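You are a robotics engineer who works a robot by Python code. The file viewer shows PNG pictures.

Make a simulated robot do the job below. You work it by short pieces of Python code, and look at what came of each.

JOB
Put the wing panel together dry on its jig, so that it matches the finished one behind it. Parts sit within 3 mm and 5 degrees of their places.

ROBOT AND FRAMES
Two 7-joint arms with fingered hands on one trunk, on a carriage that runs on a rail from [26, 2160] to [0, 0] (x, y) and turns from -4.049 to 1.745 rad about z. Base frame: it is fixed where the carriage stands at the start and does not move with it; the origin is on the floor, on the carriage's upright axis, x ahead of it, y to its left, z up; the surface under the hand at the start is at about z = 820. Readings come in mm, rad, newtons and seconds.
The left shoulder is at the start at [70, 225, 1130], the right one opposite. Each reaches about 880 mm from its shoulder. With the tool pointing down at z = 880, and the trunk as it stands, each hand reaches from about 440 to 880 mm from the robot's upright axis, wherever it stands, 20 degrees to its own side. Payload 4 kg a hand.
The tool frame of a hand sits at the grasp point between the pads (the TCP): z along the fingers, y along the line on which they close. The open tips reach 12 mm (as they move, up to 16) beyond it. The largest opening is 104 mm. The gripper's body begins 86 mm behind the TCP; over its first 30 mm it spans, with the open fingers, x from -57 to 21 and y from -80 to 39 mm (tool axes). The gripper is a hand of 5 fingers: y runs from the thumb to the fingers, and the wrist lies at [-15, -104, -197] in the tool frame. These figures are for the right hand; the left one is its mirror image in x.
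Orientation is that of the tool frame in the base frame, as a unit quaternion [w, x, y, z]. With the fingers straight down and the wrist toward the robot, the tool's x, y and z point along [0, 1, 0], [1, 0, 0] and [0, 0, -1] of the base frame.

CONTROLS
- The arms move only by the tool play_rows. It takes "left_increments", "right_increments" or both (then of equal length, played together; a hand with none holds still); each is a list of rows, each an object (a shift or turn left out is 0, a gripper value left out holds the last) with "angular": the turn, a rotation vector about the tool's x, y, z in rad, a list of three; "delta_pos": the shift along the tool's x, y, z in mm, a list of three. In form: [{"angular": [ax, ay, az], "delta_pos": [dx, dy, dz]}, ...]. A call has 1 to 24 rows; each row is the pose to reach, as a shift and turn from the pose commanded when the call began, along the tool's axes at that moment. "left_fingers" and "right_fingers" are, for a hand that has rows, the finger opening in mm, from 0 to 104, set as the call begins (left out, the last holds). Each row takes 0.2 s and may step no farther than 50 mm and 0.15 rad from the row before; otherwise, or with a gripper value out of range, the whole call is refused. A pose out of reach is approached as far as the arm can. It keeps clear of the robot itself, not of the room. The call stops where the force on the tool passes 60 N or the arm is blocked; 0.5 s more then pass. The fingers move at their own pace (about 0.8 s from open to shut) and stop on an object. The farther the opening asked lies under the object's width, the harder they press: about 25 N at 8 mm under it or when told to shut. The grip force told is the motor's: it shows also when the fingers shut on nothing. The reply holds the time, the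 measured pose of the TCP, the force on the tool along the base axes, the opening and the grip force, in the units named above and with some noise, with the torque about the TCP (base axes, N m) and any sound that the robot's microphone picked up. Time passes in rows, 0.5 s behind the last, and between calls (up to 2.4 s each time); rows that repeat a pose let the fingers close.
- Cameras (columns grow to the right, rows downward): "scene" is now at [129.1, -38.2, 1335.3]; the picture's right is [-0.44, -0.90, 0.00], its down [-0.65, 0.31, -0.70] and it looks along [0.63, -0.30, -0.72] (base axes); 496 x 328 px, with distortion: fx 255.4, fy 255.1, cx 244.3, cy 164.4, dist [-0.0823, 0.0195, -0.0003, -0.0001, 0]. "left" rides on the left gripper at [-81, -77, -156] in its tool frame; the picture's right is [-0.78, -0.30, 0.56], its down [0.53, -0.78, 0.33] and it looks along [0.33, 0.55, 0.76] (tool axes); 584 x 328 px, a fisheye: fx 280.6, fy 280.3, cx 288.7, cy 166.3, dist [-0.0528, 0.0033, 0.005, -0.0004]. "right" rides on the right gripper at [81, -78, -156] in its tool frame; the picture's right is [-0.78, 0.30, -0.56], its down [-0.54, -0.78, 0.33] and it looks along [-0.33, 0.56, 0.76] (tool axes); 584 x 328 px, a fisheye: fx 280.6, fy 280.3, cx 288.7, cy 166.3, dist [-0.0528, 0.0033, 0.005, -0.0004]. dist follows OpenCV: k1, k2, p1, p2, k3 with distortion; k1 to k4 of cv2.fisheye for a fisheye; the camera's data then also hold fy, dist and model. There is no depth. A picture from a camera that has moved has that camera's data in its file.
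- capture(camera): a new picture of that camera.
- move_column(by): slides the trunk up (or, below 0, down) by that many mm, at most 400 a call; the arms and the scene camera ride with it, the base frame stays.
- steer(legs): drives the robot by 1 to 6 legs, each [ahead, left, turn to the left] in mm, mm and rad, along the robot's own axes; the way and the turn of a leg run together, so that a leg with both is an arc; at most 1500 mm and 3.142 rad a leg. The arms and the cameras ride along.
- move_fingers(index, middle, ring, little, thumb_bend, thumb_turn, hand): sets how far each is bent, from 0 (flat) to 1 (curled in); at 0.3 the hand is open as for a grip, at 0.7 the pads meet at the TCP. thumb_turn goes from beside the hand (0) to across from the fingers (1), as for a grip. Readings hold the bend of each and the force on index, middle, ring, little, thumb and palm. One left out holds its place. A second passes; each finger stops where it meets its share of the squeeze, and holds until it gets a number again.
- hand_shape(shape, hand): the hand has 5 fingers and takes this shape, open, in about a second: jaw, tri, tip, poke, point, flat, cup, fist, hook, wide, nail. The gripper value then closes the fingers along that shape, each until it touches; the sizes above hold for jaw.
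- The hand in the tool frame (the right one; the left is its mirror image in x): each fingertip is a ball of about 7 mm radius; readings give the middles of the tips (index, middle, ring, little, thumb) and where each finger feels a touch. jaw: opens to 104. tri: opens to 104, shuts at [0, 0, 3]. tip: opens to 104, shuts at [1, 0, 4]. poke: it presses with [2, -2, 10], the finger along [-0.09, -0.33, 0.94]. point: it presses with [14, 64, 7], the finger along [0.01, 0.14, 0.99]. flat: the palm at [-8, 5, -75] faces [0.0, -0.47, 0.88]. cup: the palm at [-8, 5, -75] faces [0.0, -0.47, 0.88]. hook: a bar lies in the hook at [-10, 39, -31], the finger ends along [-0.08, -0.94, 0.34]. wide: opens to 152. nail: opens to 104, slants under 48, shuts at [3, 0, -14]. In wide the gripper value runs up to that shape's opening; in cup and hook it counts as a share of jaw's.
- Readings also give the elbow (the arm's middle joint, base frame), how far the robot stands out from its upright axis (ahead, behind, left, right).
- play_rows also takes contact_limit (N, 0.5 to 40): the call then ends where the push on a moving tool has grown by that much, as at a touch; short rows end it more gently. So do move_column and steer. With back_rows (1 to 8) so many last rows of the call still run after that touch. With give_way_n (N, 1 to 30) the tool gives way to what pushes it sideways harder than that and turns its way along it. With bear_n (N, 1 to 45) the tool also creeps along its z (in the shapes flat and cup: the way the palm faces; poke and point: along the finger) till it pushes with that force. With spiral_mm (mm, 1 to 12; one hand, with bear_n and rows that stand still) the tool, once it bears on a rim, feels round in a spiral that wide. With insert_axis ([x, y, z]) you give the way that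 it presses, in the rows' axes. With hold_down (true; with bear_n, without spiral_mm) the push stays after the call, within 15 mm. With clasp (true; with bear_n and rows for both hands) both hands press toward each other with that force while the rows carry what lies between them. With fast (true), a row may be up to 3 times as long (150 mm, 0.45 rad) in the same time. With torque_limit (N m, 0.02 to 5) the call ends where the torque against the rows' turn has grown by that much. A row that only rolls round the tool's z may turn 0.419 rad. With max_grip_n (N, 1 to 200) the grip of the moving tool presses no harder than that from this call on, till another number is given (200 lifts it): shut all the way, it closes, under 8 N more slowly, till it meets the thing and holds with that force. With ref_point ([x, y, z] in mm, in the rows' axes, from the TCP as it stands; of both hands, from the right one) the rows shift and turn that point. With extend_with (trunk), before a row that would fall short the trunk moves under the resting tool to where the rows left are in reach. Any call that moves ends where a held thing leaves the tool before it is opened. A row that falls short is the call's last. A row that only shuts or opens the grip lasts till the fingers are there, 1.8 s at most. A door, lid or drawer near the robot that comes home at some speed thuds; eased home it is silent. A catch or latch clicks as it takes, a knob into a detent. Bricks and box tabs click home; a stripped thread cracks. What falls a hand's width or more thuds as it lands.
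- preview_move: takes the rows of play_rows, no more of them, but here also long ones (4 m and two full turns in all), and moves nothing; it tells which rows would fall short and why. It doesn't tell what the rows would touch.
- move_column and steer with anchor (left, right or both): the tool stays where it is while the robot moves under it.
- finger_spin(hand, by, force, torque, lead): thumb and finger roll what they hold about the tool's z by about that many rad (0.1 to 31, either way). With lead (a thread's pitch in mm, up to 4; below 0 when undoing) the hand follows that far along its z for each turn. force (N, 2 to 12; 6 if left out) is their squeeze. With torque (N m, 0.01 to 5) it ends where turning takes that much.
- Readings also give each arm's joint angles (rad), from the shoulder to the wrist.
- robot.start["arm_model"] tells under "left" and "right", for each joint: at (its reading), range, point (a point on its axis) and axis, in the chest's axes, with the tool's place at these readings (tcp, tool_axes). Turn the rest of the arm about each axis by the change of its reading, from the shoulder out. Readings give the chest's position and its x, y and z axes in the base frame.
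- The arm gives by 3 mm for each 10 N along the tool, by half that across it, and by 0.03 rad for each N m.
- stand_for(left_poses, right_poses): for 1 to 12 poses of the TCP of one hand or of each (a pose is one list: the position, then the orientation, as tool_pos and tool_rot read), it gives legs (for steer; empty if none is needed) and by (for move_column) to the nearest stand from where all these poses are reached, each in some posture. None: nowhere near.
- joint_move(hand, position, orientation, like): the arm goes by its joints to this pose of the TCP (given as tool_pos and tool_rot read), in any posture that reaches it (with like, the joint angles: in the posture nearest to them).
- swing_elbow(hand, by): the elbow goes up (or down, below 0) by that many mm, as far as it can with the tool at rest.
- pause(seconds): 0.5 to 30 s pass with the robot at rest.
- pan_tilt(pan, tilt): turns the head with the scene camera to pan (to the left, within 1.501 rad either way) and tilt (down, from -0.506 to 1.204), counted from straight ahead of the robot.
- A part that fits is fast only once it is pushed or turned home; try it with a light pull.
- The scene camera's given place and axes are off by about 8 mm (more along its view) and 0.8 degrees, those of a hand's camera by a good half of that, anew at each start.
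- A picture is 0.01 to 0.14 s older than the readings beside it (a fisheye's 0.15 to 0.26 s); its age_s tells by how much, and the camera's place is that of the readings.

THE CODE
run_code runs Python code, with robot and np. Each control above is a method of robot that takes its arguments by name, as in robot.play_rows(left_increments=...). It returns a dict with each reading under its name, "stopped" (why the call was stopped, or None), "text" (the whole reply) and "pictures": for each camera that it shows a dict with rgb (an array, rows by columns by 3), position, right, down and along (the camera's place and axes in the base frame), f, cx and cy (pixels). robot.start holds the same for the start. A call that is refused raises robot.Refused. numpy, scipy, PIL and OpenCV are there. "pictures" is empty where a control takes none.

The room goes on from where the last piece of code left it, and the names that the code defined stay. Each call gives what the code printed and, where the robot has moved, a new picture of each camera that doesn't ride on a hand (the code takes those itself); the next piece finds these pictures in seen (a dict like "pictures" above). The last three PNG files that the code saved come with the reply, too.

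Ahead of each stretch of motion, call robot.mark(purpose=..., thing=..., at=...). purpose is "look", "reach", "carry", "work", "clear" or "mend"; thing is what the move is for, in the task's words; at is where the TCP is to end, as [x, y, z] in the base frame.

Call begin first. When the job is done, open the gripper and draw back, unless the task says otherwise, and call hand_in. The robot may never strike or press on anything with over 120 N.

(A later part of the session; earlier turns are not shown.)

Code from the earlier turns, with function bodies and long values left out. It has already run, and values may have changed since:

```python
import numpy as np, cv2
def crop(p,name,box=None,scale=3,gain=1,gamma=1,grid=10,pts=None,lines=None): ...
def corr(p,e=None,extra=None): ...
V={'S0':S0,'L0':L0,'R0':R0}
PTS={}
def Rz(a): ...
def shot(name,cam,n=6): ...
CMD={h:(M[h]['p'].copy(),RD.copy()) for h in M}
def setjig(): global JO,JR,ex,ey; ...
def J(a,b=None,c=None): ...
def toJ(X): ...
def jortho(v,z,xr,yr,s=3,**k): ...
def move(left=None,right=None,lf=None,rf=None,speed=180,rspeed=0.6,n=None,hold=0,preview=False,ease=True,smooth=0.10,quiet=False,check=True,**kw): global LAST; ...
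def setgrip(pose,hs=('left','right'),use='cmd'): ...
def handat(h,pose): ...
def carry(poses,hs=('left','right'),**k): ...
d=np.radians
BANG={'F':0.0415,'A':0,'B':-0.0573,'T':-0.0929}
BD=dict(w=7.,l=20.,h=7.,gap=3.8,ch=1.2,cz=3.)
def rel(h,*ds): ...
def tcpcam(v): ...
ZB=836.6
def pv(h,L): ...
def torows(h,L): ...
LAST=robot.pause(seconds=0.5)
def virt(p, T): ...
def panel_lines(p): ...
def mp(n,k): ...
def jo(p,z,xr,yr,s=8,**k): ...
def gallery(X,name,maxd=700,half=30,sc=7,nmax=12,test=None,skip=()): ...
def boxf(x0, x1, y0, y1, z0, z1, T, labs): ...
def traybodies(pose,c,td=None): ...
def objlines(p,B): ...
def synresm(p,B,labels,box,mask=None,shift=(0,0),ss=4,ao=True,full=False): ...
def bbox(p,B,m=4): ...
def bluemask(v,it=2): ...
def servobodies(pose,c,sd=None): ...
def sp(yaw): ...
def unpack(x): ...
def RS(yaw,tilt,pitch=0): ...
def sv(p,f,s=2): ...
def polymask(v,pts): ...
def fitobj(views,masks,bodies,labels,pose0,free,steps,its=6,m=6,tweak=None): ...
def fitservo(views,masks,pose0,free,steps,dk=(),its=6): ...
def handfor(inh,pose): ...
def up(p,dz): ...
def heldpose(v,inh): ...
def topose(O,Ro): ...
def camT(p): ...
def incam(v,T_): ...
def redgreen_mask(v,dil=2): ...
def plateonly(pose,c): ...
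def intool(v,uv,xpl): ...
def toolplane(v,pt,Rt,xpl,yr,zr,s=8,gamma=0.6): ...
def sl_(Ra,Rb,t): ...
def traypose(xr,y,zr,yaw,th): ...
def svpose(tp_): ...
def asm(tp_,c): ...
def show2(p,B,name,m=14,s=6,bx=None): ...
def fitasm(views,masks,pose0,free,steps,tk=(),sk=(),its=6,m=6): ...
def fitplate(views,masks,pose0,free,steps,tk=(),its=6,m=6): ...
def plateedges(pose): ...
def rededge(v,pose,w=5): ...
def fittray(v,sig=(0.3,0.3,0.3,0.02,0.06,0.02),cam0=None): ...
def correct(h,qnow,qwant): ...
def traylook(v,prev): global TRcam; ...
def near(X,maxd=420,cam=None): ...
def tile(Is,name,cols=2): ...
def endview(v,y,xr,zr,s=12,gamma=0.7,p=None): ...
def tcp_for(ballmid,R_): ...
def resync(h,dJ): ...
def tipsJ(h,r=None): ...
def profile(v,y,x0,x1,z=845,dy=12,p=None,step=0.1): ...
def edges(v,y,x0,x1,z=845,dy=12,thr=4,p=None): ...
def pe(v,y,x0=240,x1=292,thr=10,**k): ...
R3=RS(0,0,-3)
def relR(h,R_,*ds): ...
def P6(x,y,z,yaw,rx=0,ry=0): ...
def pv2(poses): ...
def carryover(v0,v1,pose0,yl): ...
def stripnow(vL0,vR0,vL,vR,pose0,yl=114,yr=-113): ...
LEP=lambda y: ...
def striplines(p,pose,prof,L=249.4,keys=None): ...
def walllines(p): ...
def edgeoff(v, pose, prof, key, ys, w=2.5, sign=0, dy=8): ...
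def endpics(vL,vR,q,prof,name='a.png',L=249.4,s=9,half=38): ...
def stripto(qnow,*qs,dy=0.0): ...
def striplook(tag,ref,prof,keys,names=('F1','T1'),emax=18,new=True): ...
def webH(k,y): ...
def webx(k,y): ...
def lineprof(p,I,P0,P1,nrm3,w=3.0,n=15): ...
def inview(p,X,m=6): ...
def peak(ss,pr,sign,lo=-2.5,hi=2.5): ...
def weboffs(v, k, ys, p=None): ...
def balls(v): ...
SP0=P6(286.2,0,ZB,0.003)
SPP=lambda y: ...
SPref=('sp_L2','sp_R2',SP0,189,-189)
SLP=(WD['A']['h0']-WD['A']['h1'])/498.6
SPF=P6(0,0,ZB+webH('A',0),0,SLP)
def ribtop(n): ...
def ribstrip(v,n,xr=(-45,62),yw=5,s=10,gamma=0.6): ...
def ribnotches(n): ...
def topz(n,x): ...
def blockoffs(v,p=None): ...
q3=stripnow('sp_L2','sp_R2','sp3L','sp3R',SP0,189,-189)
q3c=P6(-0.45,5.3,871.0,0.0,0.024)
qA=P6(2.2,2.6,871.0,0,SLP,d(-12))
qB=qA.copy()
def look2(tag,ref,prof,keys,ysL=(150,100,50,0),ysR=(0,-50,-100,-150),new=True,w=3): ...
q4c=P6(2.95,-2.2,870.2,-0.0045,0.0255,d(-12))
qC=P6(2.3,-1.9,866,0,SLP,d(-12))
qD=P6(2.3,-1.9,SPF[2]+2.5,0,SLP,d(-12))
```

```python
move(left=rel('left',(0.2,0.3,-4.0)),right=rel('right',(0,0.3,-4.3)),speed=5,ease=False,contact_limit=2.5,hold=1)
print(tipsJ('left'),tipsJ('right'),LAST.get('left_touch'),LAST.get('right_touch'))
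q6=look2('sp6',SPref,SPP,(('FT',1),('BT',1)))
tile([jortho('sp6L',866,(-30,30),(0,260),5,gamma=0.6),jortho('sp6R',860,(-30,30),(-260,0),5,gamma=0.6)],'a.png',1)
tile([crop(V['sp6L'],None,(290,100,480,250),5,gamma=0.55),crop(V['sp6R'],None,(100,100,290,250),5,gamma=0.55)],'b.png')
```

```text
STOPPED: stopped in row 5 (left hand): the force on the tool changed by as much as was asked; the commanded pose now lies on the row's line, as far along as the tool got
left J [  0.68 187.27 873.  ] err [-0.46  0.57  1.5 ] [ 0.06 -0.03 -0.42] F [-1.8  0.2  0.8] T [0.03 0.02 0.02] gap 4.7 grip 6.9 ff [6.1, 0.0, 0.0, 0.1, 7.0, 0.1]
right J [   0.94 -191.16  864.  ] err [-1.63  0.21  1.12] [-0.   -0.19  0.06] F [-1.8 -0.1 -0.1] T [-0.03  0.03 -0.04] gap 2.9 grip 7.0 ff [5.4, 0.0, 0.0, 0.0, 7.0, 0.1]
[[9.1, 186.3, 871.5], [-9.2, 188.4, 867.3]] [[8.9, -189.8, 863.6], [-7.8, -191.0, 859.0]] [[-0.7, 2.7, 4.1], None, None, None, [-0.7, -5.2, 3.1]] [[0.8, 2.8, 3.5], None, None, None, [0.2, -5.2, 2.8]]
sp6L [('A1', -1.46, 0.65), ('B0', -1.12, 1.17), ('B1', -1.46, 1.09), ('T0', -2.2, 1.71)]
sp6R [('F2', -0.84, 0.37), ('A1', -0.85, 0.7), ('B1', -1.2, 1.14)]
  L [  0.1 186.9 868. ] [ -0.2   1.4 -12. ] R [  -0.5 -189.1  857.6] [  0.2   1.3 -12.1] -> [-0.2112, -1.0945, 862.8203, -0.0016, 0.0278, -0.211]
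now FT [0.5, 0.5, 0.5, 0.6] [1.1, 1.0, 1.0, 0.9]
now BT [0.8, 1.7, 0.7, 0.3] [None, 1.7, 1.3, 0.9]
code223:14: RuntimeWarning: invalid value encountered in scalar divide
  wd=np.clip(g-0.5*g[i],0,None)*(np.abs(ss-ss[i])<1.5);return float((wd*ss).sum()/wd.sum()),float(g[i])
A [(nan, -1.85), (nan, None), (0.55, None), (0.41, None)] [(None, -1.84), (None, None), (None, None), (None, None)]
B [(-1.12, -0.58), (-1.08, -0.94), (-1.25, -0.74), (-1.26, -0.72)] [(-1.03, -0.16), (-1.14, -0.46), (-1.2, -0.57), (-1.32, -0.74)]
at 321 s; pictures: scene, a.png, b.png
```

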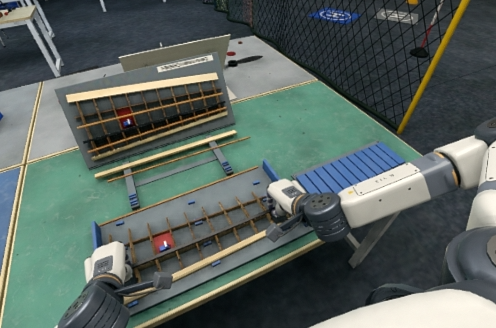

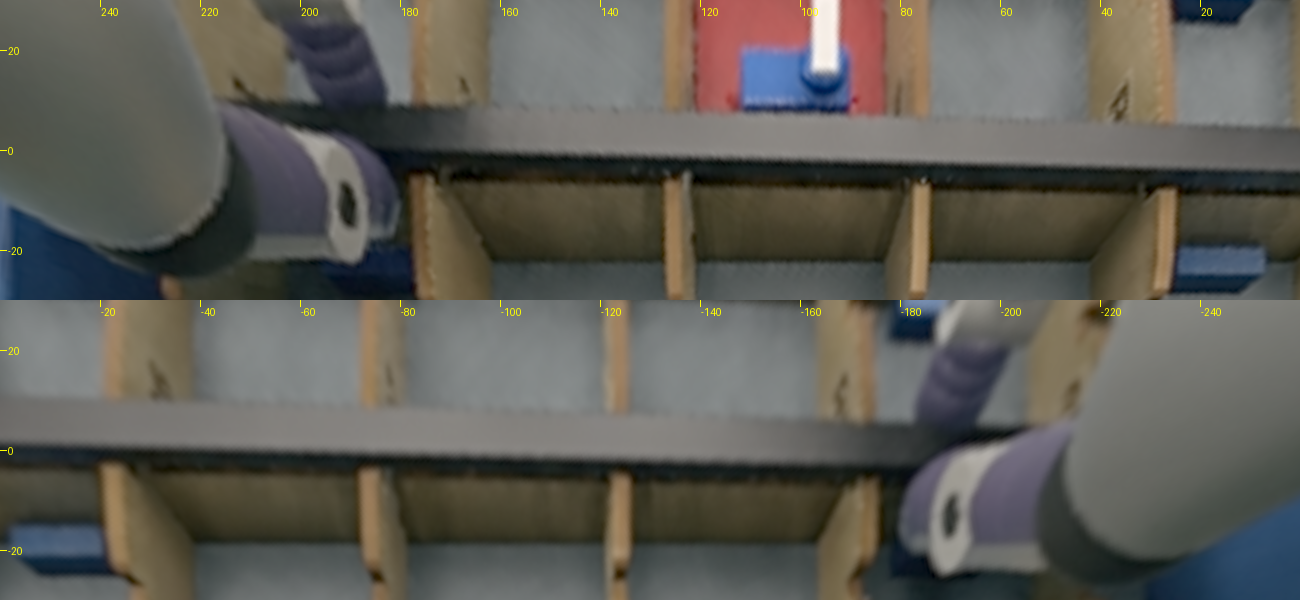

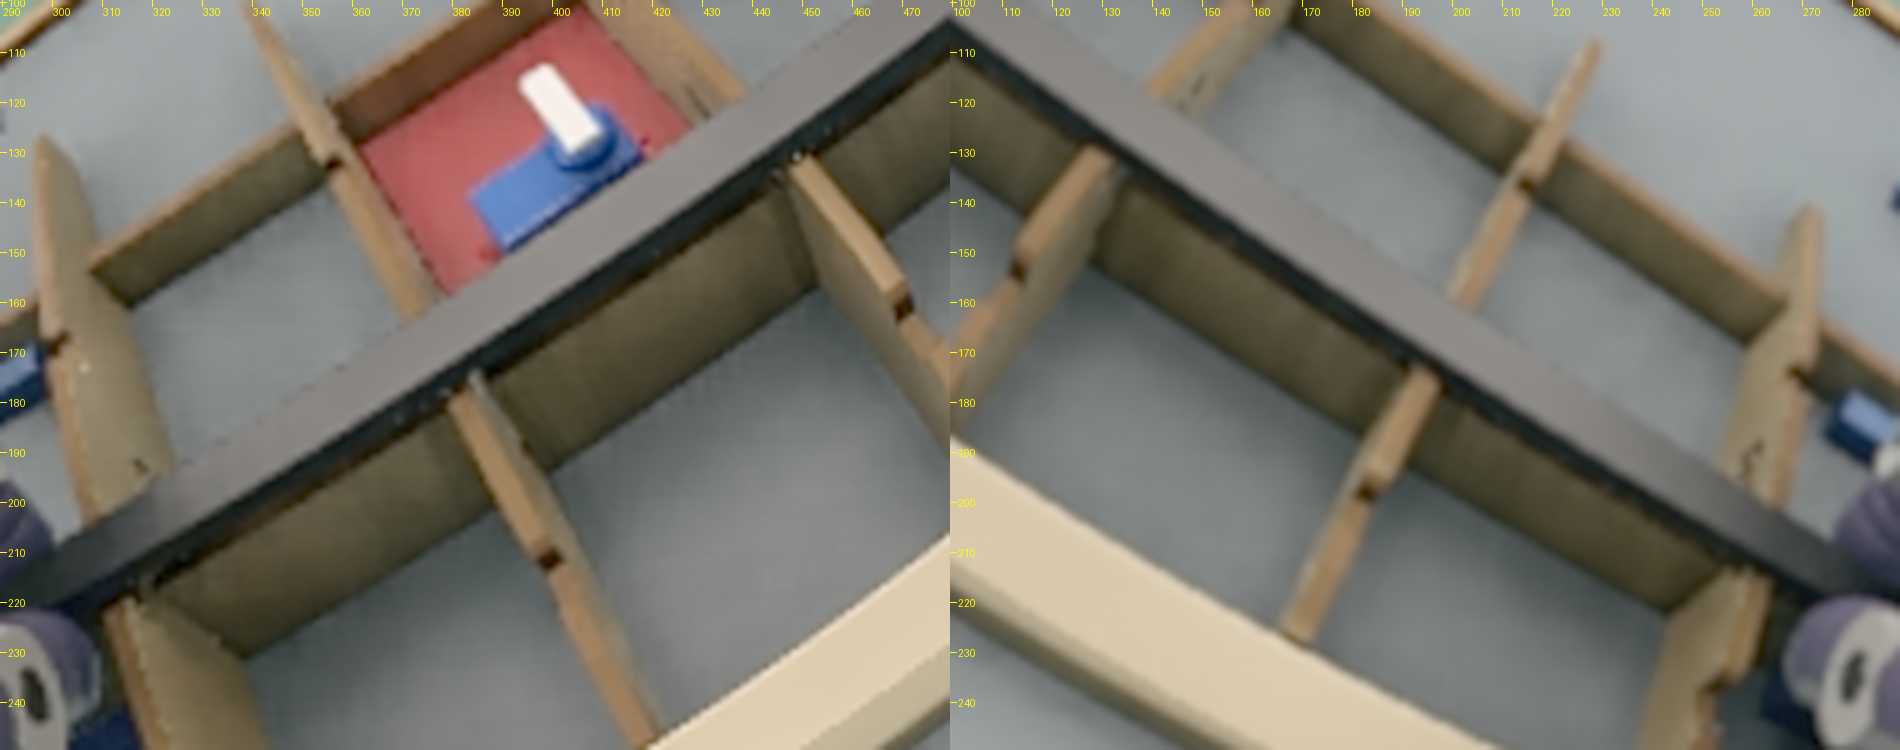

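```python
zf=SPF[2]
q6c=P6(2.75,-1.1,zf+4.4,0.0008,SLP,d(-12))
qs_=[P6(0.4,-1.1,zf+3.9,0,SLP,d(-10)),P6(0.1,-1.1,zf+1.8,0,SLP,d(-4)),P6(0.1,-1.1,zf-0.2,0,SLP,0),P6(0.1,-1.1,zf-2.0,0,SLP,0)]
move(**stripto(q6c,*qs_),speed=5,rspeed=0.15,ease=False,contact_limit=4.5,hold=1,smooth=0.1)
print(tipsJ('left'),tipsJ('right'),LAST.get('left_touch'),LAST.get('right_touch'))
q7=look2('sp7',SPref,SPP,(('FT',1),('BT',1)))
tile([jortho('sp7L',866,(-30,30),(0,260),5,gamma=0.6),jortho('sp7R',860,(-30,30),(-260,0),5,gamma=0.6)],'a.png',1)
tile([crop(V['sp7L'],None,(290,100,480,250),5,gamma=0.55),crop(V['sp7R'],None,(100,100,290,250),5,gamma=0.55)],'b.png')
```

```text
STOPPED: stopped in row 11 (right hand): the force on the tool changed by as much as was asked; the commanded pose now lies on the row's line, as far along as the tool got
left J [ -0.52 187.46 868.3 ] err [-0.2   0.76  1.05] [-0.15  0.43 -0.44] F [-0.1  1.1  0.1] T [ 0.    0.03 -0.02] gap 6.1 grip 6.8 ff [6.8, 0.0, 0.1, 0.0, 6.6, 0.0]
right J [   0.33 -190.37  859.1 ] err [-0.53  1.    0.7 ] [0.24 0.02 0.06] F [ 0.7 -1.1  1.1] T [-0.01 -0.03 -0.02] gap 3.0 grip 6.8 ff [6.4, 0.1, 0.0, 0.0, 6.1, 0.1]
[[7.4, 186.5, 865.1], [-10.3, 188.0, 866.2]] [[8.7, -187.9, 855.3], [-9.2, -190.2, 856.0]] [[-0.2, 3.1, 4.1], None, None, None, [-0.2, -4.3, 2.0]] [[1.9, 3.5, 4.0], None, None, None, [0.5, -3.9, 3.1]]
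sp7L [('A1', -0.72, 0.43), ('B0', -1.18, 0.9), ('B1', -1.01, 0.83)]
sp7R [('F2', 1.38, 0.15), ('A1', 1.72, 0.44), ('B1', 1.66, 0.84), ('T2', -0.55, 1.17)]
  L [ -2.1 186.4 862.7] [-0.2  1.1  0.2] R [  -0.1 -188.8  855.5] [-0.1  1.6 -0.4] -> [-1.1143, -1.1925, 859.0988, 0.0052, 0.0192, -0.0017]
now FT [0.9, 0.7, 0.6, 0.5] [2.6, 2.5, 2.1, 1.7]
now BT [1.0, None, 0.4, 0.1] [2.6, 2.5, 2.2, 1.5]
A [(-0.71, None), (-0.52, 0.08), (-0.26, 2.24), (0.04, -0.3)] [(None, None), (None, None), (None, None), (None, None)]
B [(-1.42, -1.09), (-1.28, -1.04), (-1.11, -0.82), (-1.02, -1.06)] [(1.82, 1.93), (1.71, None), (1.57, 1.88), (1.34, 1.74)]
at 324 s; pictures: scene, a.png, b.png
```

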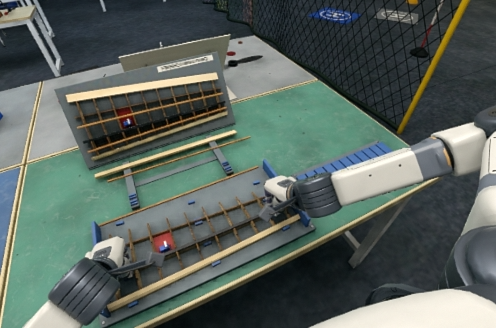

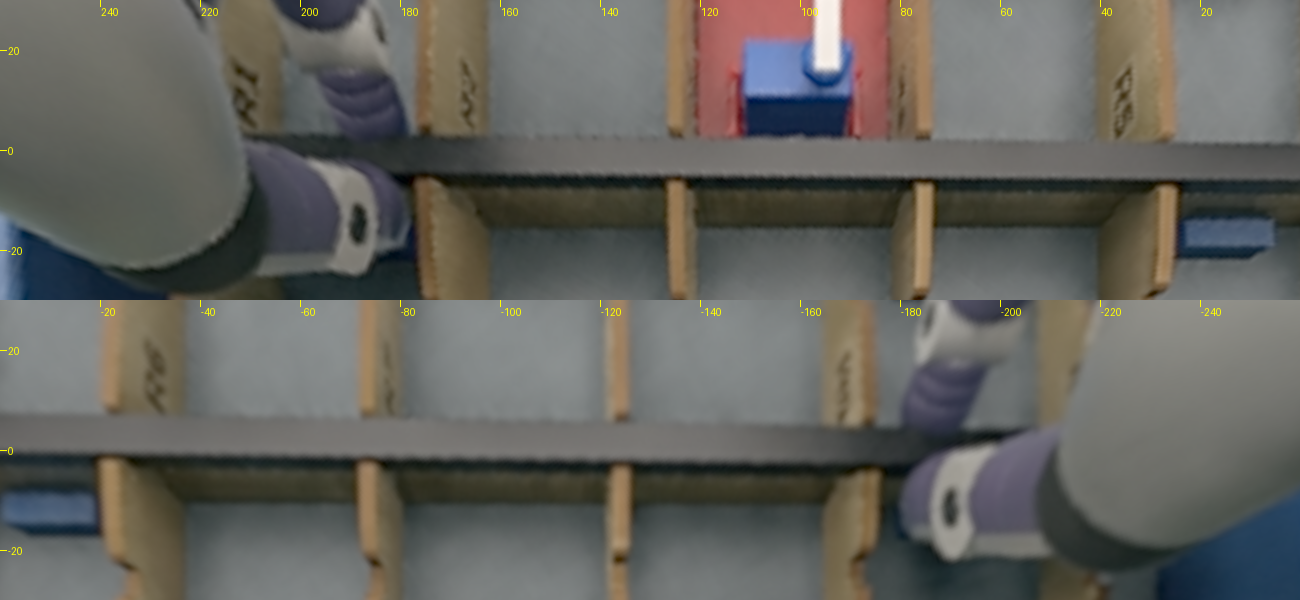

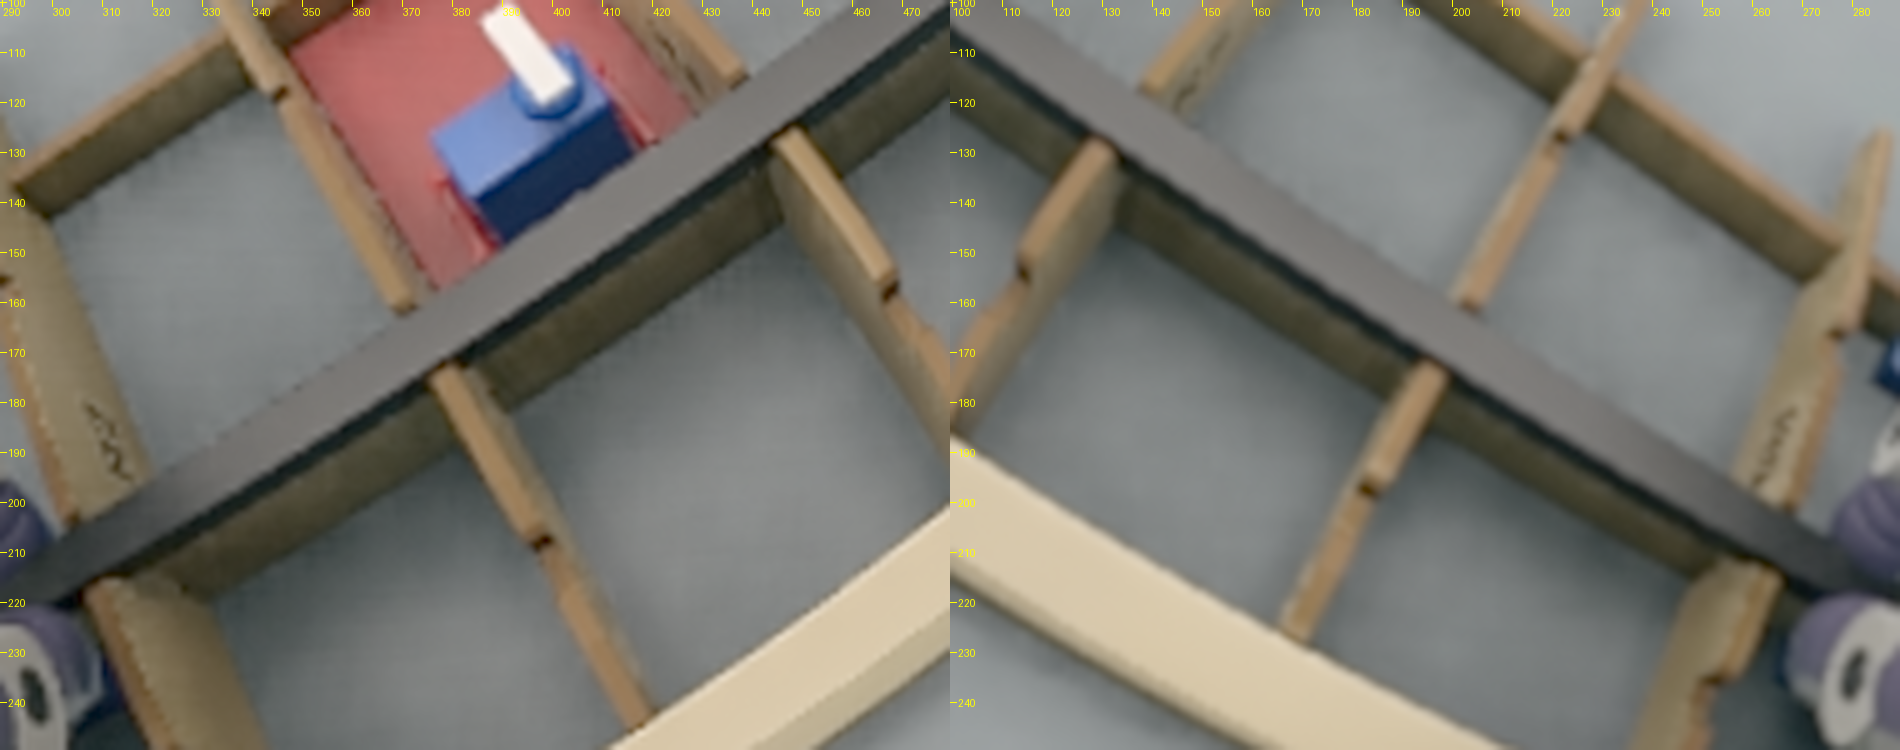

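```python
for v,y in [('sp_L2',0),('sp_L1',0),('sp_L1',40),('le_L0',40),('le_L0',0),('le_L0',-40),('le_L6',0),('le_R0',0),('le_R0',-40),('le_R0',40),('sp3L',100),('sp3L',0),('sp3R',-100),('sp3R',-200),('tr_R9',200),('tr_R9',100)]:
    p=corr(V[v])
    if inview(p,J(174,y,840),12): pe(v,y,160,190,z=840.6,thr=7)
print('rack')
for v,y in [('sp_L1',170),('sp_L1',110),('sp_L1',0),('sp_R1',0),('sp_R1',-110),('sp_R1',-170),('le_L0',0),('le_R0',0),('sp3L',170),('sp3R',-230)]: pe(v,y,308,340,z=840.6,thr=7)
tile([jortho('le_L0',840.6,(150,195),(-120,100),6,gamma=0.7),jortho('le_R0',840.6,(150,195),(-100,120),6,gamma=0.7),jortho('tr_R9',840.6,(150,195),(60,280),6,gamma=0.7),jortho('sp3R',840.6,(150,195),(-270,-50),6,gamma=0.7),jortho('sp3R',840.6,(300,345),(-300,-80),6,gamma=0.7),jortho('sp3L',840.6,(305,350),(30,250),6,gamma=0.7)],'a.png',1)
```

```text
le_L0 40 0.072 [(167.9, -10), (169.8, 1), (170.9, 92), (175.5, -69), (178.2, -19), (179.2, 0), (181.9, 3)]
   le_L0 0 0.072 [(168.6, -13), (170.1, 0), (171.2, 99), (175.8, -74), (178.2, -19), (179.2, 0), (181.4, 4)]
   le_L6 0 -0.002 [(169.4, 3), (170.4, 97), (175.0, -84), (178.0, -26), (179.0, 0), (181.2, 7)]
   le_R0 0 0.075 [(170.2, 1), (171.5, 65), (176.2, -53), (178.5, -13), (179.9, 0), (181.6, 4)]
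   le_R0 -40 0.075 [(168.8, -7), (170.4, 3), (171.7, 61), (176.4, -50), (178.7, -13), (181.9, 3)]
   le_R0 40 0.075 [(169.8, -1), (171.3, 62), (176.1, -50), (178.8, -15), (181.6, 4)]
   sp3L 100 1.399 [(166.3, -21), (171.6, 45), (177.0, -22)]
   sp3R -100 1.427 [(166.7, -17), (171.2, 34), (177.6, -18)]
   sp3R -200 1.427 [(167.0, -16), (171.6, 30), (178.1, -16)]
   tr_R9 200 0.888 [(160.7, -1), (167.0, -18), (170.2, 42), (175.9, -21)]
   tr_R9 100 0.888 [(167.2, -17), (170.4, 40), (176.0, -22)]
rack
   sp_L1 170 0.786 [(323.6, -17), (326.7, 68), (331.7, -52)]
   sp_L1 110 0.786 [(322.3, -21), (325.5, 71), (330.5, -53), (338.8, -4)]
   sp_L1 0 0.786 [(314.1, 4), (320.0, -21), (323.4, 73), (325.1, 0), (328.3, -55)]
   sp_R1 0 0.794 [(319.5, -11), (322.3, 56), (327.6, -43), (339.1, -4)]
   sp_R1 -110 0.794 [(316.9, -13), (319.7, 56), (324.9, -38), (339.2, -3)]
   sp_R1 -170 0.794 [(315.5, -13), (318.3, 51), (323.5, -33), (339.2, -4)]
   le_L0 0 0.957 [(319.3, -10), (323.1, 50), (328.1, -45), (335.8, -3), (339.3, -4)]
   le_R0 0 0.933 [(320.3, -5), (323.8, 39), (329.1, -33)]
   sp3L 170 2.218 [(319.1, -2), (326.9, 17), (334.4, -16)]
   sp3R -230 2.248 [(308.7, -1), (314.7, 11), (323.7, -10)]
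at 324 s; pictures: a.png
```

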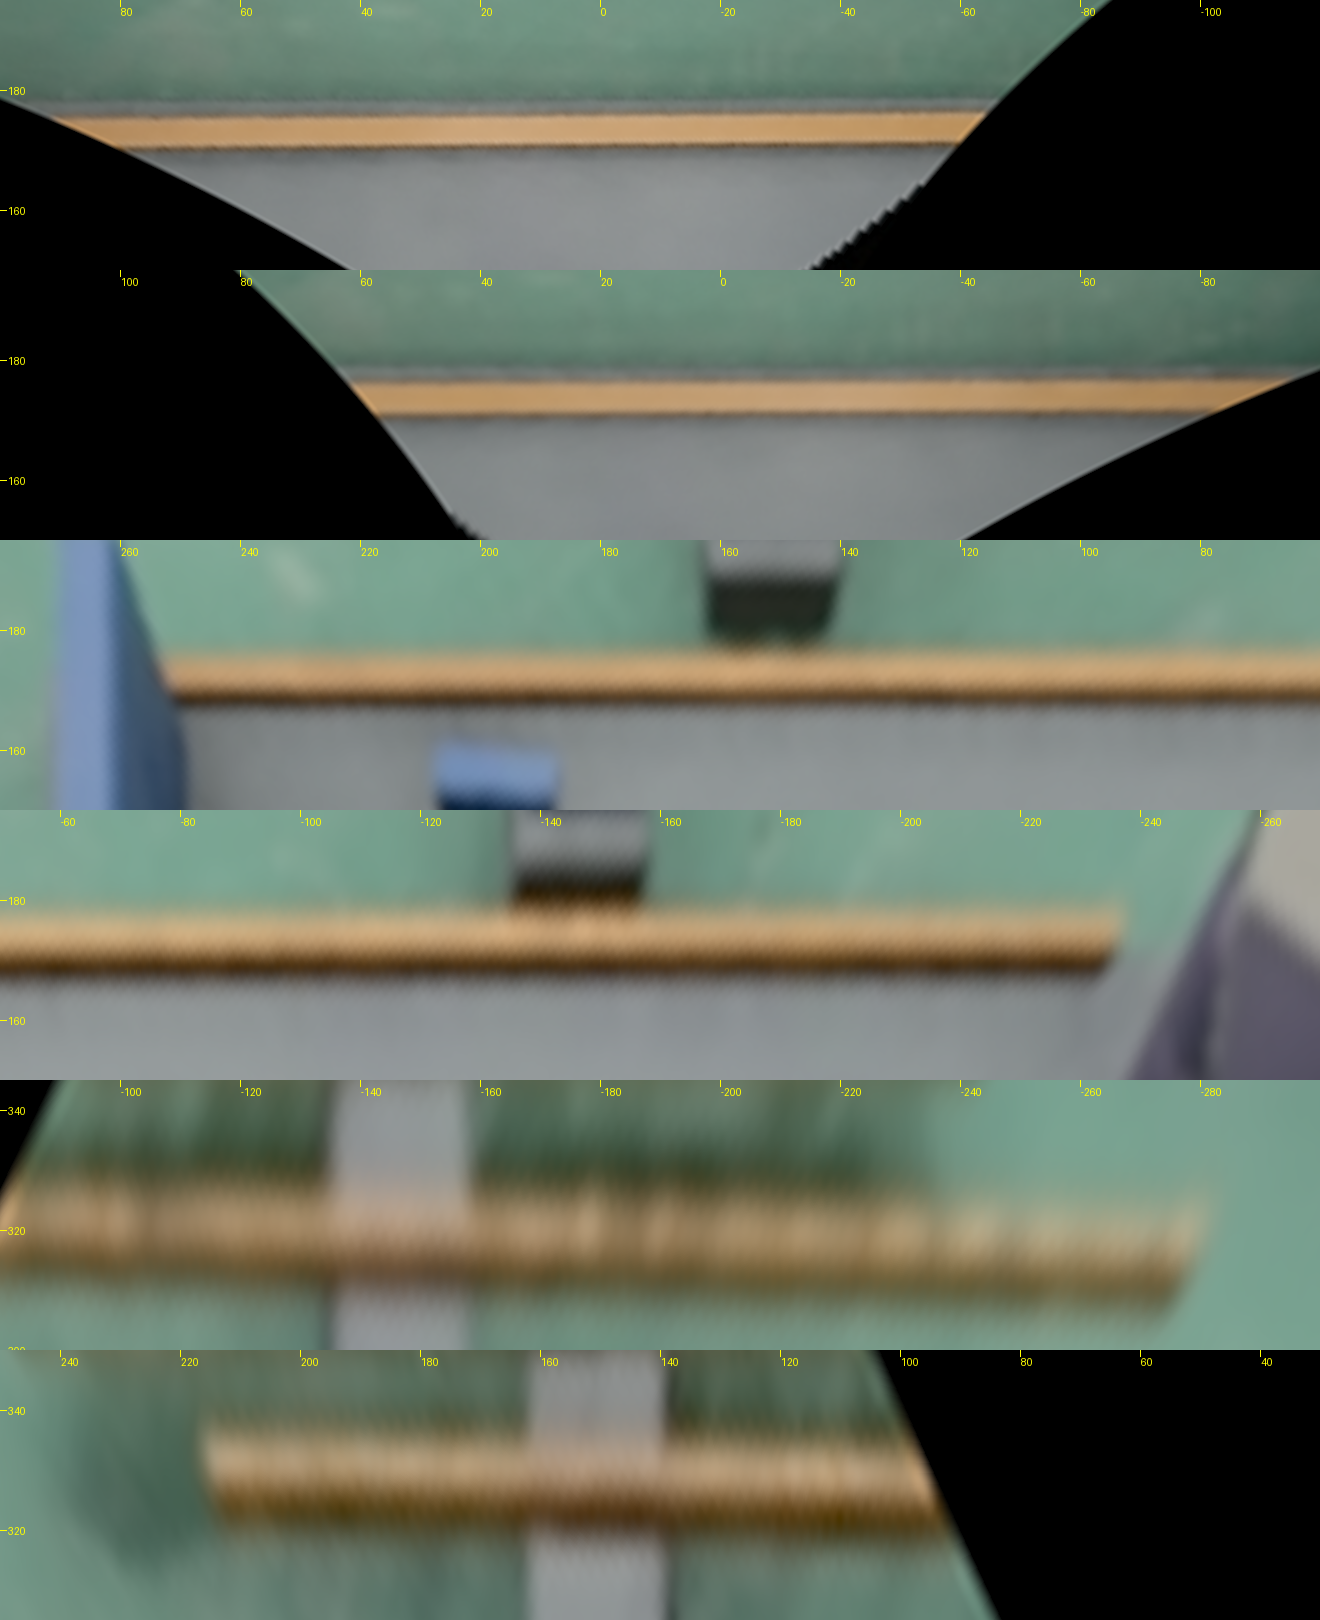

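```python
robot.mark(purpose='clear',thing='carbon spar',at=(CMD['right'][0]+[0,0,50]).tolist())
move(left=rel('left',(0,0,0.6)),right=rel('right',(0,0,0.6)),lf=15,rf=15,n=2)
print(tipsJ('left'),tipsJ('right'))
resync('left',(-0.2,0.5,0.3));resync('right',(-0.4,0.6,0.3))
Rs=Rz(-0.025)@R3
hL=J(328.2,117,862);hR=J(320.8,-183,862)
pL_=rel('left',(0,0,16),(4,-1,46))+[(J(270,125,912),Rs),(hL+[0,0,24],Rs),(hL,Rs)]
pR_=rel('right',(0,0,16),(4,0,50))+[(J(265,-184,912),Rs),(hR+[0,0,24],Rs),(hR,Rs)]
t_=robot.preview_move(left_increments=torows('left',pL_+[(hL-[0,0,21],Rs)]),right_increments=torows('right',pR_+[(hR-[0,0,21],Rs)]))['text'];print(t_[:300])
if t_.startswith('every'):
    robot.mark(purpose='reach',thing='front stringer',at=(hR-[0,0,20]).tolist())
    move(left=pL_,right=pR_,speed=170,hold=2)
    print(tipsJ('left'),tipsJ('right'))
    shot('s1_L0','left',8);shot('s1_R0','right',8);shot('s1_S0','scene',12)
    crop(V['s1_S0'],'c.png',(80,150,330,320),6,gamma=0.8)
    tile([jortho('s1_L0',840.6,(305,390),(0,260),5),jortho('s1_R0',840.6,(305,390),(-310,-50),5)],'b.png',1)
    for v,y in [('s1_L0',90),('s1_L0',0),('s1_R0',-60),('s1_R0',-160)]: pe(v,y,310,395,z=840.6,thr=8)
```

```text
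left J [ -0.42 187.26 868.2 ] err [-0.09  0.56  0.35] [-0.15  0.43 -0.44] F [ 0.   0.5 -0.5] T [-0.05  0.01  0.03] gap 13.7 grip 0.1 ff [0.1, 0.0, 0.0, 0.0, 0.0, 0.1]
right J [   2.9  -188.73  857.4 ] err [ 2.04  2.64 -1.6 ] [ 0.16  0.1  -0.02] F [0.1 0.1 0.5] T [0.01 0.   0.01] gap 12.8 grip 0.0 ff [0.0, 0.0, 0.0, 0.1, 0.1, 0.1]
[[14.5, 187.3, 865.1], [-16.3, 187.4, 864.3]] [[18.3, -187.2, 853.3], [-12.1, -188.1, 853.6]]
every row is in reach
left fingertips at the last pose, as now bent (base frame): [[784.0, 34.0, 835.0], [763.0, 45.0, 887.0], [759.0, 61.0, 894.0], [759.0, 73.0, 901.0], [753.0, 36.0, 835.0]]
right fingertips at the last pose, as now bent (base frame): [[773.0, -262.0, 837.0], [751.0, -270.0, 890.0
left J [326.53 114.19 859.3 ] err [-1.67 -2.81 -2.7 ] [-0.25  0.41 -0.45] F [ 0.4 -0.7  0.3] T [-0.02  0.02  0.01] gap 13.8 grip 0.0 ff [0.0, 0.0, 0.1, 0.1, 0.0, 0.0]
right J [ 320.54 -182.22  863.1 ] err [-0.26  0.78  1.1 ] [ 0.21 -0.25  0.21] F [ 0.  -0.3  0.3] T [ 0.   -0.01  0.01] gap 12.8 grip 0.1 ff [0.0, 0.0, 0.1, 0.0, 0.1, 0.0]
[[341.4, 113.8, 856.1], [310.6, 114.7, 855.5]] [[335.9, -181.1, 859.0], [305.6, -181.4, 859.2]]
   s1_L0 90 0.645 [(323.7, -3), (325.6, 60), (330.5, -43), (345.8, -4), (357.5, 30), (363.6, 69), (382.6, -61)]
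   s1_L0 0 0.645 [(322.0, -2), (323.9, 77), (328.7, -58), (350.8, -6), (354.3, -4), (357.7, 43), (363.3, 75), (380.7, 1), (382.7, -62)]
   s1_R0 -60 0.654 [(320.9, -4), (322.7, 64), (327.8, -46), (350.6, -5), (352.1, -5), (357.6, 30), (363.0, 54), (382.8, -46)]
   s1_R0 -160 0.654 [(318.6, 0), (320.5, 48), (325.6, -34), (362.5, 57), (382.8, -42)]
at 329 s; pictures: scene, c.png, b.png
```

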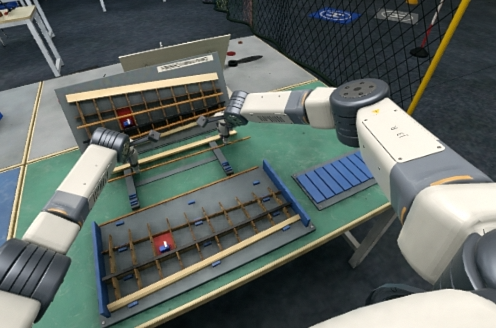

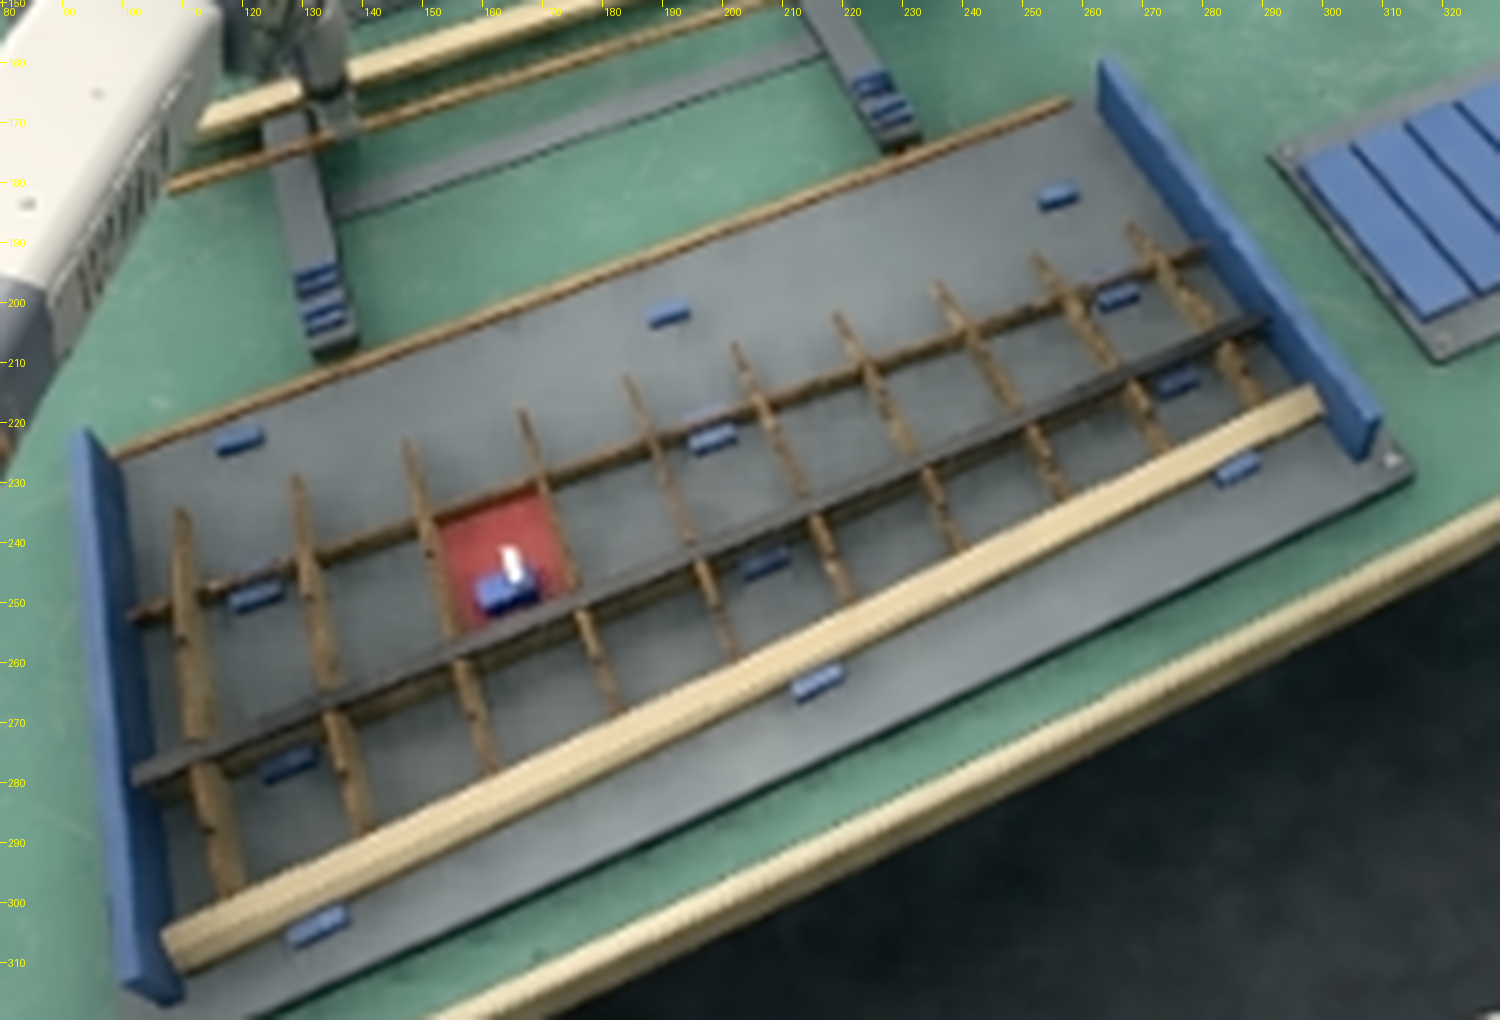

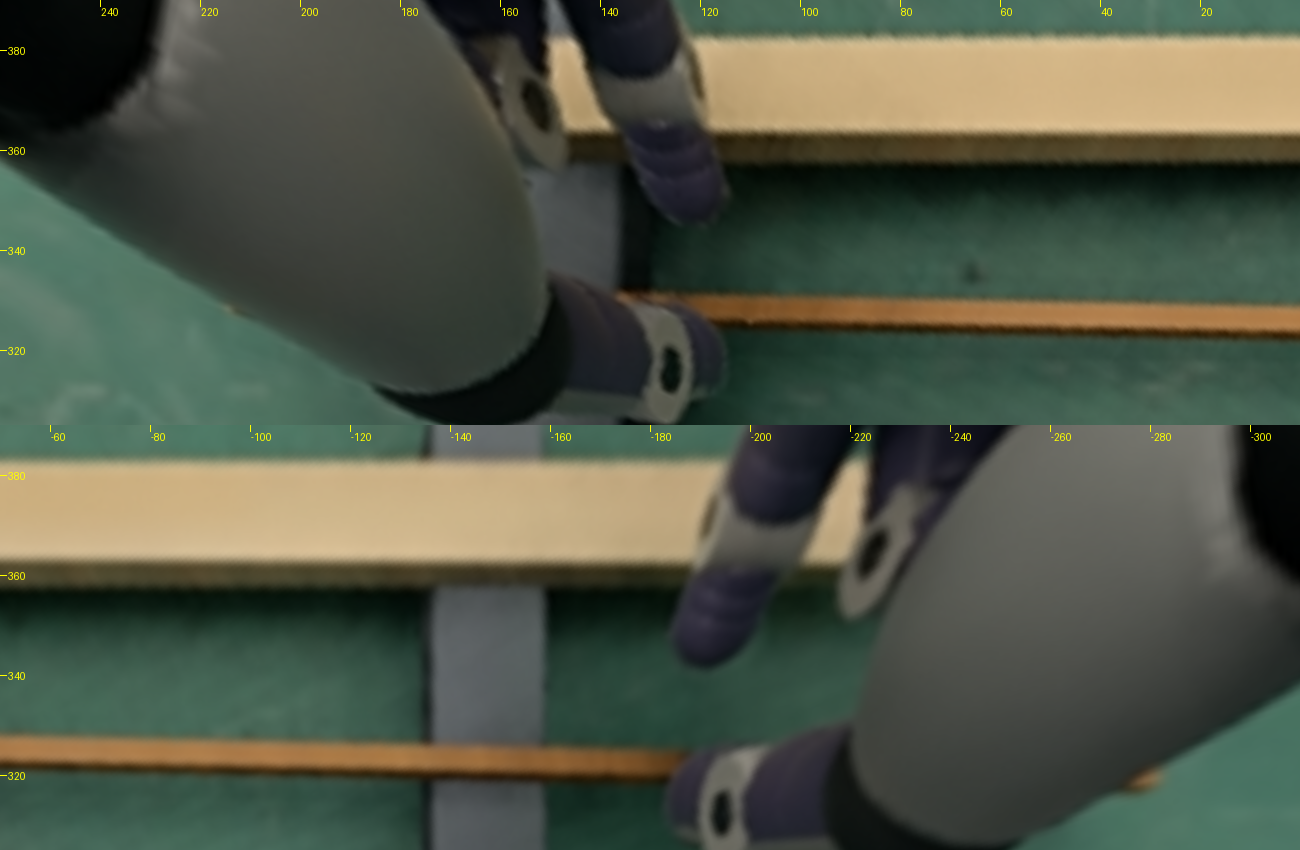

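```python
move(left=rel('left',(1.8,1.5,-8),(1.8,1.5,-18.2)),right=rel('right',(1.2,-0.4,-8),(1.2,-0.4,-20.3)),speed=25,hold=1,contact_limit=3)
print(tipsJ('left'),tipsJ('right'))
shot('s1_L1','left',8);shot('s1_R1','right',8)
for v in ('s1_L1','s1_R1'): print(v,toJ(corr(V[v])['position']).round(1),np.round(tcpcam(v)[0],1) if np.size(tcpcam(v)[0])==3 else '')
for v,y in [('s1_L1',90),('s1_L1',0),('s1_R1',-60),('s1_R1',-160)]: pe(v,y,310,395,z=840.6,thr=8)
```

```text
left J [328.49 116.62 841.8 ] err [-1.51 -1.88 -2.  ] [-0.17  0.33 -0.37] F [0.2 0.1 0.8] T [ 0.01 -0.04  0.01] gap 13.8 grip 0.1 ff [0.0, 0.1, 0.0, 0.1, 0.1, 0.1]
right J [ 322.64 -182.09  841.8 ] err [0.64 1.31 0.1 ] [ 0.21 -0.24  0.13] F [-0.5 -0.3  0.1] T [ 0.02  0.02 -0.01] gap 12.8 grip 0.2 ff [0.0, 0.0, 0.1, 0.0, 0.0, 0.0]
[[343.4, 116.2, 838.6], [312.6, 117.1, 838.0]] [[338.0, -181.0, 837.7], [307.7, -181.2, 837.9]]
s1_L1 [248.   42.7 986.1] [769.8  36.8 841.3]
s1_R1 [ 239.8 -100.3  992.6] [ 758.8 -260.3  842.4]
   s1_L1 90 0.718 [(321.7, -3), (323.7, 59), (328.7, -49), (355.1, 28), (361.8, 74), (380.0, -63)]
   s1_L1 0 0.718 [(320.0, -5), (322.0, 84), (326.9, -66), (345.0, -5), (348.5, -6), (352.0, -4), (355.4, 48), (361.5, 79), (378.3, 0), (380.3, -72)]
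   s1_R1 -60 0.741 [(319.9, -5), (321.9, 65), (327.0, -48), (349.4, -5), (352.3, -4), (356.6, 33), (362.8, 58), (382.0, -50)]
   s1_R1 -160 0.741 [(317.6, 0), (319.5, 48), (324.6, -37), (356.7, 8), (361.9, 59), (381.8, -43)]
at 331 s; pictures: scene
```

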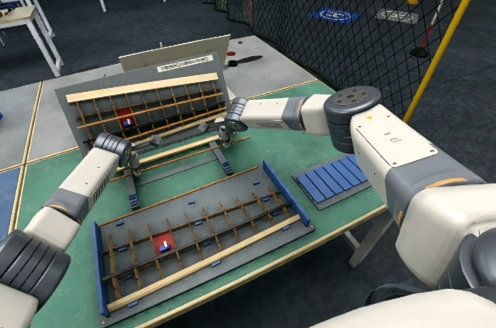

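```python
move(left=rel('left',(0,0,0)),right=rel('right',(-0.3,0,0.2)),lf=0,rf=0,n=4,max_grip_n=5,hold=1)
print(tipsJ('left'),tipsJ('right'),LAST.get('left_touch'),LAST.get('right_touch'))
shot('s1_L2','left',8);shot('s1_R2','right',8)
for v,y in [('s1_L2',90),('s1_L2',0),('s1_L2',-60),('s1_R2',0),('s1_R2',-60),('s1_R2',-160)]: pe(v,y,310,340,z=840.6,thr=5)
tile([jortho('s1_L1',840.6,(310,345),(0,240),5,gamma=0.6),jortho('s1_L2',840.6,(310,345),(0,240),5,gamma=0.6),jortho('s1_R1',840.6,(305,340),(-300,-60),5,gamma=0.6),jortho('s1_R2',840.6,(305,340),(-300,-60),5,gamma=0.6)],'b.png',1)
```

```text
left J [328.3  116.42 841.8 ] err [-1.7  -2.08 -2.  ] [-0.24  0.41 -0.53] F [0.2 0.1 0.9] T [ 0.02 -0.02  0.02] gap 2.4 grip 5.0 ff [4.7, 0.0, 0.1, 0.0, 4.7, 0.0]
right J [ 322.64 -182.09  842.1 ] err [0.94 1.31 0.2 ] [ 0.21 -0.41  0.13] F [-0.3 -1.2  0.8] T [-0.03  0.   -0.03] gap 0.0 grip 5.2 ff [5.2, 0.0, 0.0, 0.1, 5.2, 0.0]
[[337.1, 114.4, 838.4], [320.0, 117.2, 838.3]] [[329.1, -180.7, 836.8], [312.5, -181.8, 838.2]] [[-1.0, 2.9, 4.7], None, None, None, [-0.3, -1.7, 3.7]] [[1.5, 0.8, 4.5], None, None, None, [-0.6, -4.2, 4.1]]
   s1_L2 90 0.53 [(312.1, -3), (324.1, 2), (326.2, 54), (331.1, -43), (338.4, -2), (339.3, -2)]
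   s1_L2 0 0.53 [(310.8, -2), (321.3, -4), (323.6, 74), (325.3, 0), (328.4, -62)]
   s1_L2 -60 0.53 [(319.5, -8), (321.8, 75), (323.5, 0), (326.6, -58)]
   s1_R2 0 0.559 [(310.7, -3), (311.5, -2), (322.7, 1), (324.9, 56), (329.9, -49)]
   s1_R2 -60 0.559 [(320.7, -2), (322.8, 61), (327.9, -49)]
   s1_R2 -160 0.559 [(317.5, 0), (319.6, 45), (324.6, -34)]
at 333 s; pictures: scene, b.png
```

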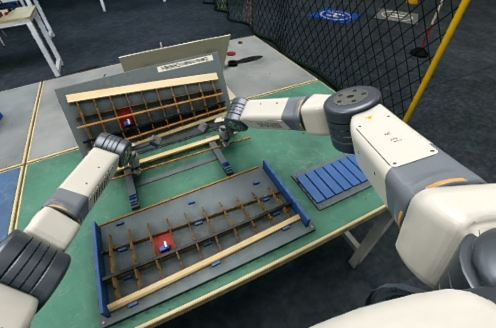

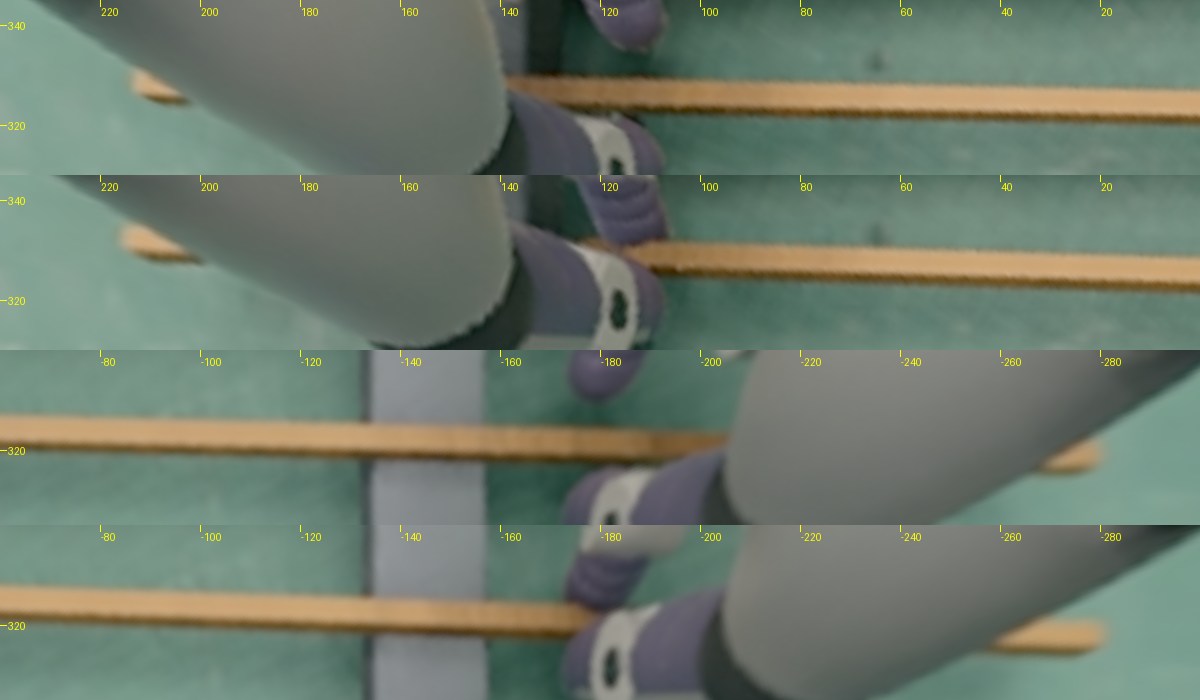

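```python
resync('left',(-1.4,-1.9,-1.9));resync('right',(0.7,1.2,0.3))
S10=P6(325.5,-32.8,ZB,-0.031);setgrip(S10)
STP=lambda y:{'FB':(-2.4,0),'FT':(-2.4,3.9),'BT':(2.4,3.9),'BB':(2.4,0)}
S1ref=('s1_L2','s1_R2',S10,149,-149)
for k,sg_ in (('FT',1),('BT',-1)): print('ref',k,edgeoff('s1_L2',S10,STP,k,(120,100,50,0),sign=sg_,w=3),edgeoff('s1_R2',S10,STP,k,(0,-50,-100,-120),sign=sg_,w=3))
S1F=P6(-27.6,0,ZB+21.3,0.024,0.0218)
pS=[up(S10,24),P6(280,-28,889,-0.025,0.005),P6(20,1,897,0.018,0.02),P6(-27.6,3.0,S1F[2]+30,0.024,0.0218),P6(-27.6,3.0,S1F[2]+13,0.024,0.0218)]
t_=pv2(pS+[S1F]);print(t_[:300])
if t_.startswith('every'):
    robot.mark(purpose='carry',thing='front stringer',at=handat('right',S1F)[0].tolist())
    carry(pS,speed=140,hold=2)
    print(tipsJ('left'),tipsJ('right'),LAST.get('left_touch'),LAST.get('right_touch'))
    q3=look2('s13',S1ref,STP,(('FT',1),('BT',-1)),ysL=(110,100,50,0),ysR=(0,-50,-100,-110))
    endpics('s13L','s13R',q3,STP,L=248.3)
    tile([crop(V['s13L'],None,(280,40,560,280),3,gamma=0.6),crop(V['s13R'],None,(20,40,300,280),3,gamma=0.6)],'b.png')
```

```text
ref FT [-0.6, -0.6, -0.5, -0.4] [0.7, 0.6, 0.5, 0.4]
ref BT [-0.5, -0.5, -0.4, -0.4] [1.0, 0.8, 0.7, 0.7]
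every row is in reach
left fingertips at the last pose, as now bent (base frame): [[418.0, 76.0, 865.0], [404.0, 85.0, 925.0], [401.0, 101.0, 932.0], [401.0, 113.0, 938.0], [402.0, 77.0, 865.0]]
right fingertips at the last pose, as now bent (base frame): [[420.0, -224.0, 856.0], [408.0, -235.0, 916
left J [-32.87 154.7  883.3 ] err [-0.16  2.51  3.84] [-0.21  0.49 -0.57] F [-0.2 -2.8  0.7] T [-0.02  0.01 -0.05] gap 2.1 grip 5.2 ff [4.9, 0.1, 0.0, 0.0, 4.8, 0.0]
right J [ -23.3  -145.29  875.3 ] err [-0.82  1.14  2.06] [ 0.51 -0.08  0.09] F [0.2 3.  0.8] T [ 0.01  0.01 -0.05] gap 0.0 grip 5.4 ff [5.3, 0.0, 0.0, 0.1, 5.3, 0.0]
[[-25.6, 154.1, 879.0], [-40.6, 153.5, 880.7]] [[-17.0, -143.4, 870.0], [-33.2, -144.9, 870.6]] [[-1.1, 3.3, 4.2], None, None, None, [-1.2, -2.5, 2.8]] [[0.7, 1.6, 4.3], None, None, None, [0.1, -4.6, 4.2]]
s13L [('F0', -2.0, 0.2), ('F1', -1.51, 0.25), ('A1', 2.73, 0.56), ('B1', -1.65, 0.93)]
s13R [('F1', 0.74, 0.22), ('F2', 0.77, 0.27), ('B1', 0.96, 0.9), ('T1', -0.25, 1.3)]
  L [-33.7 155.8 878.1] [1.3 1.2 0.1] R [ -23.1 -147.1  869.7] [1.3 1.5 0.2] -> [-28.4307, 4.3468, 873.9078, 0.0349, 0.028, 0.0023]
now FT [-0.8, -0.8, -0.9, -1.0] [1.1, 0.8, 0.5, 0.5]
now BT [-0.8, -0.7, -0.8, -0.9] [1.5, 1.1, 0.8, 0.7]
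A [(-0.88, -0.09), (-0.85, None), (-0.61, None), (-0.25, None)] [(1.98, 1.96), (1.99, None), (2.02, 1.85), (2.02, None)]
B [(-1.92, -1.45), (-1.88, -1.46), (-1.8, -1.28), (-1.59, -1.45)] [(0.97, 1.34), (0.95, 1.53), (0.82, 1.45), (0.81, 1.44)]
at 337 s; pictures: scene, a.png, b.png
```

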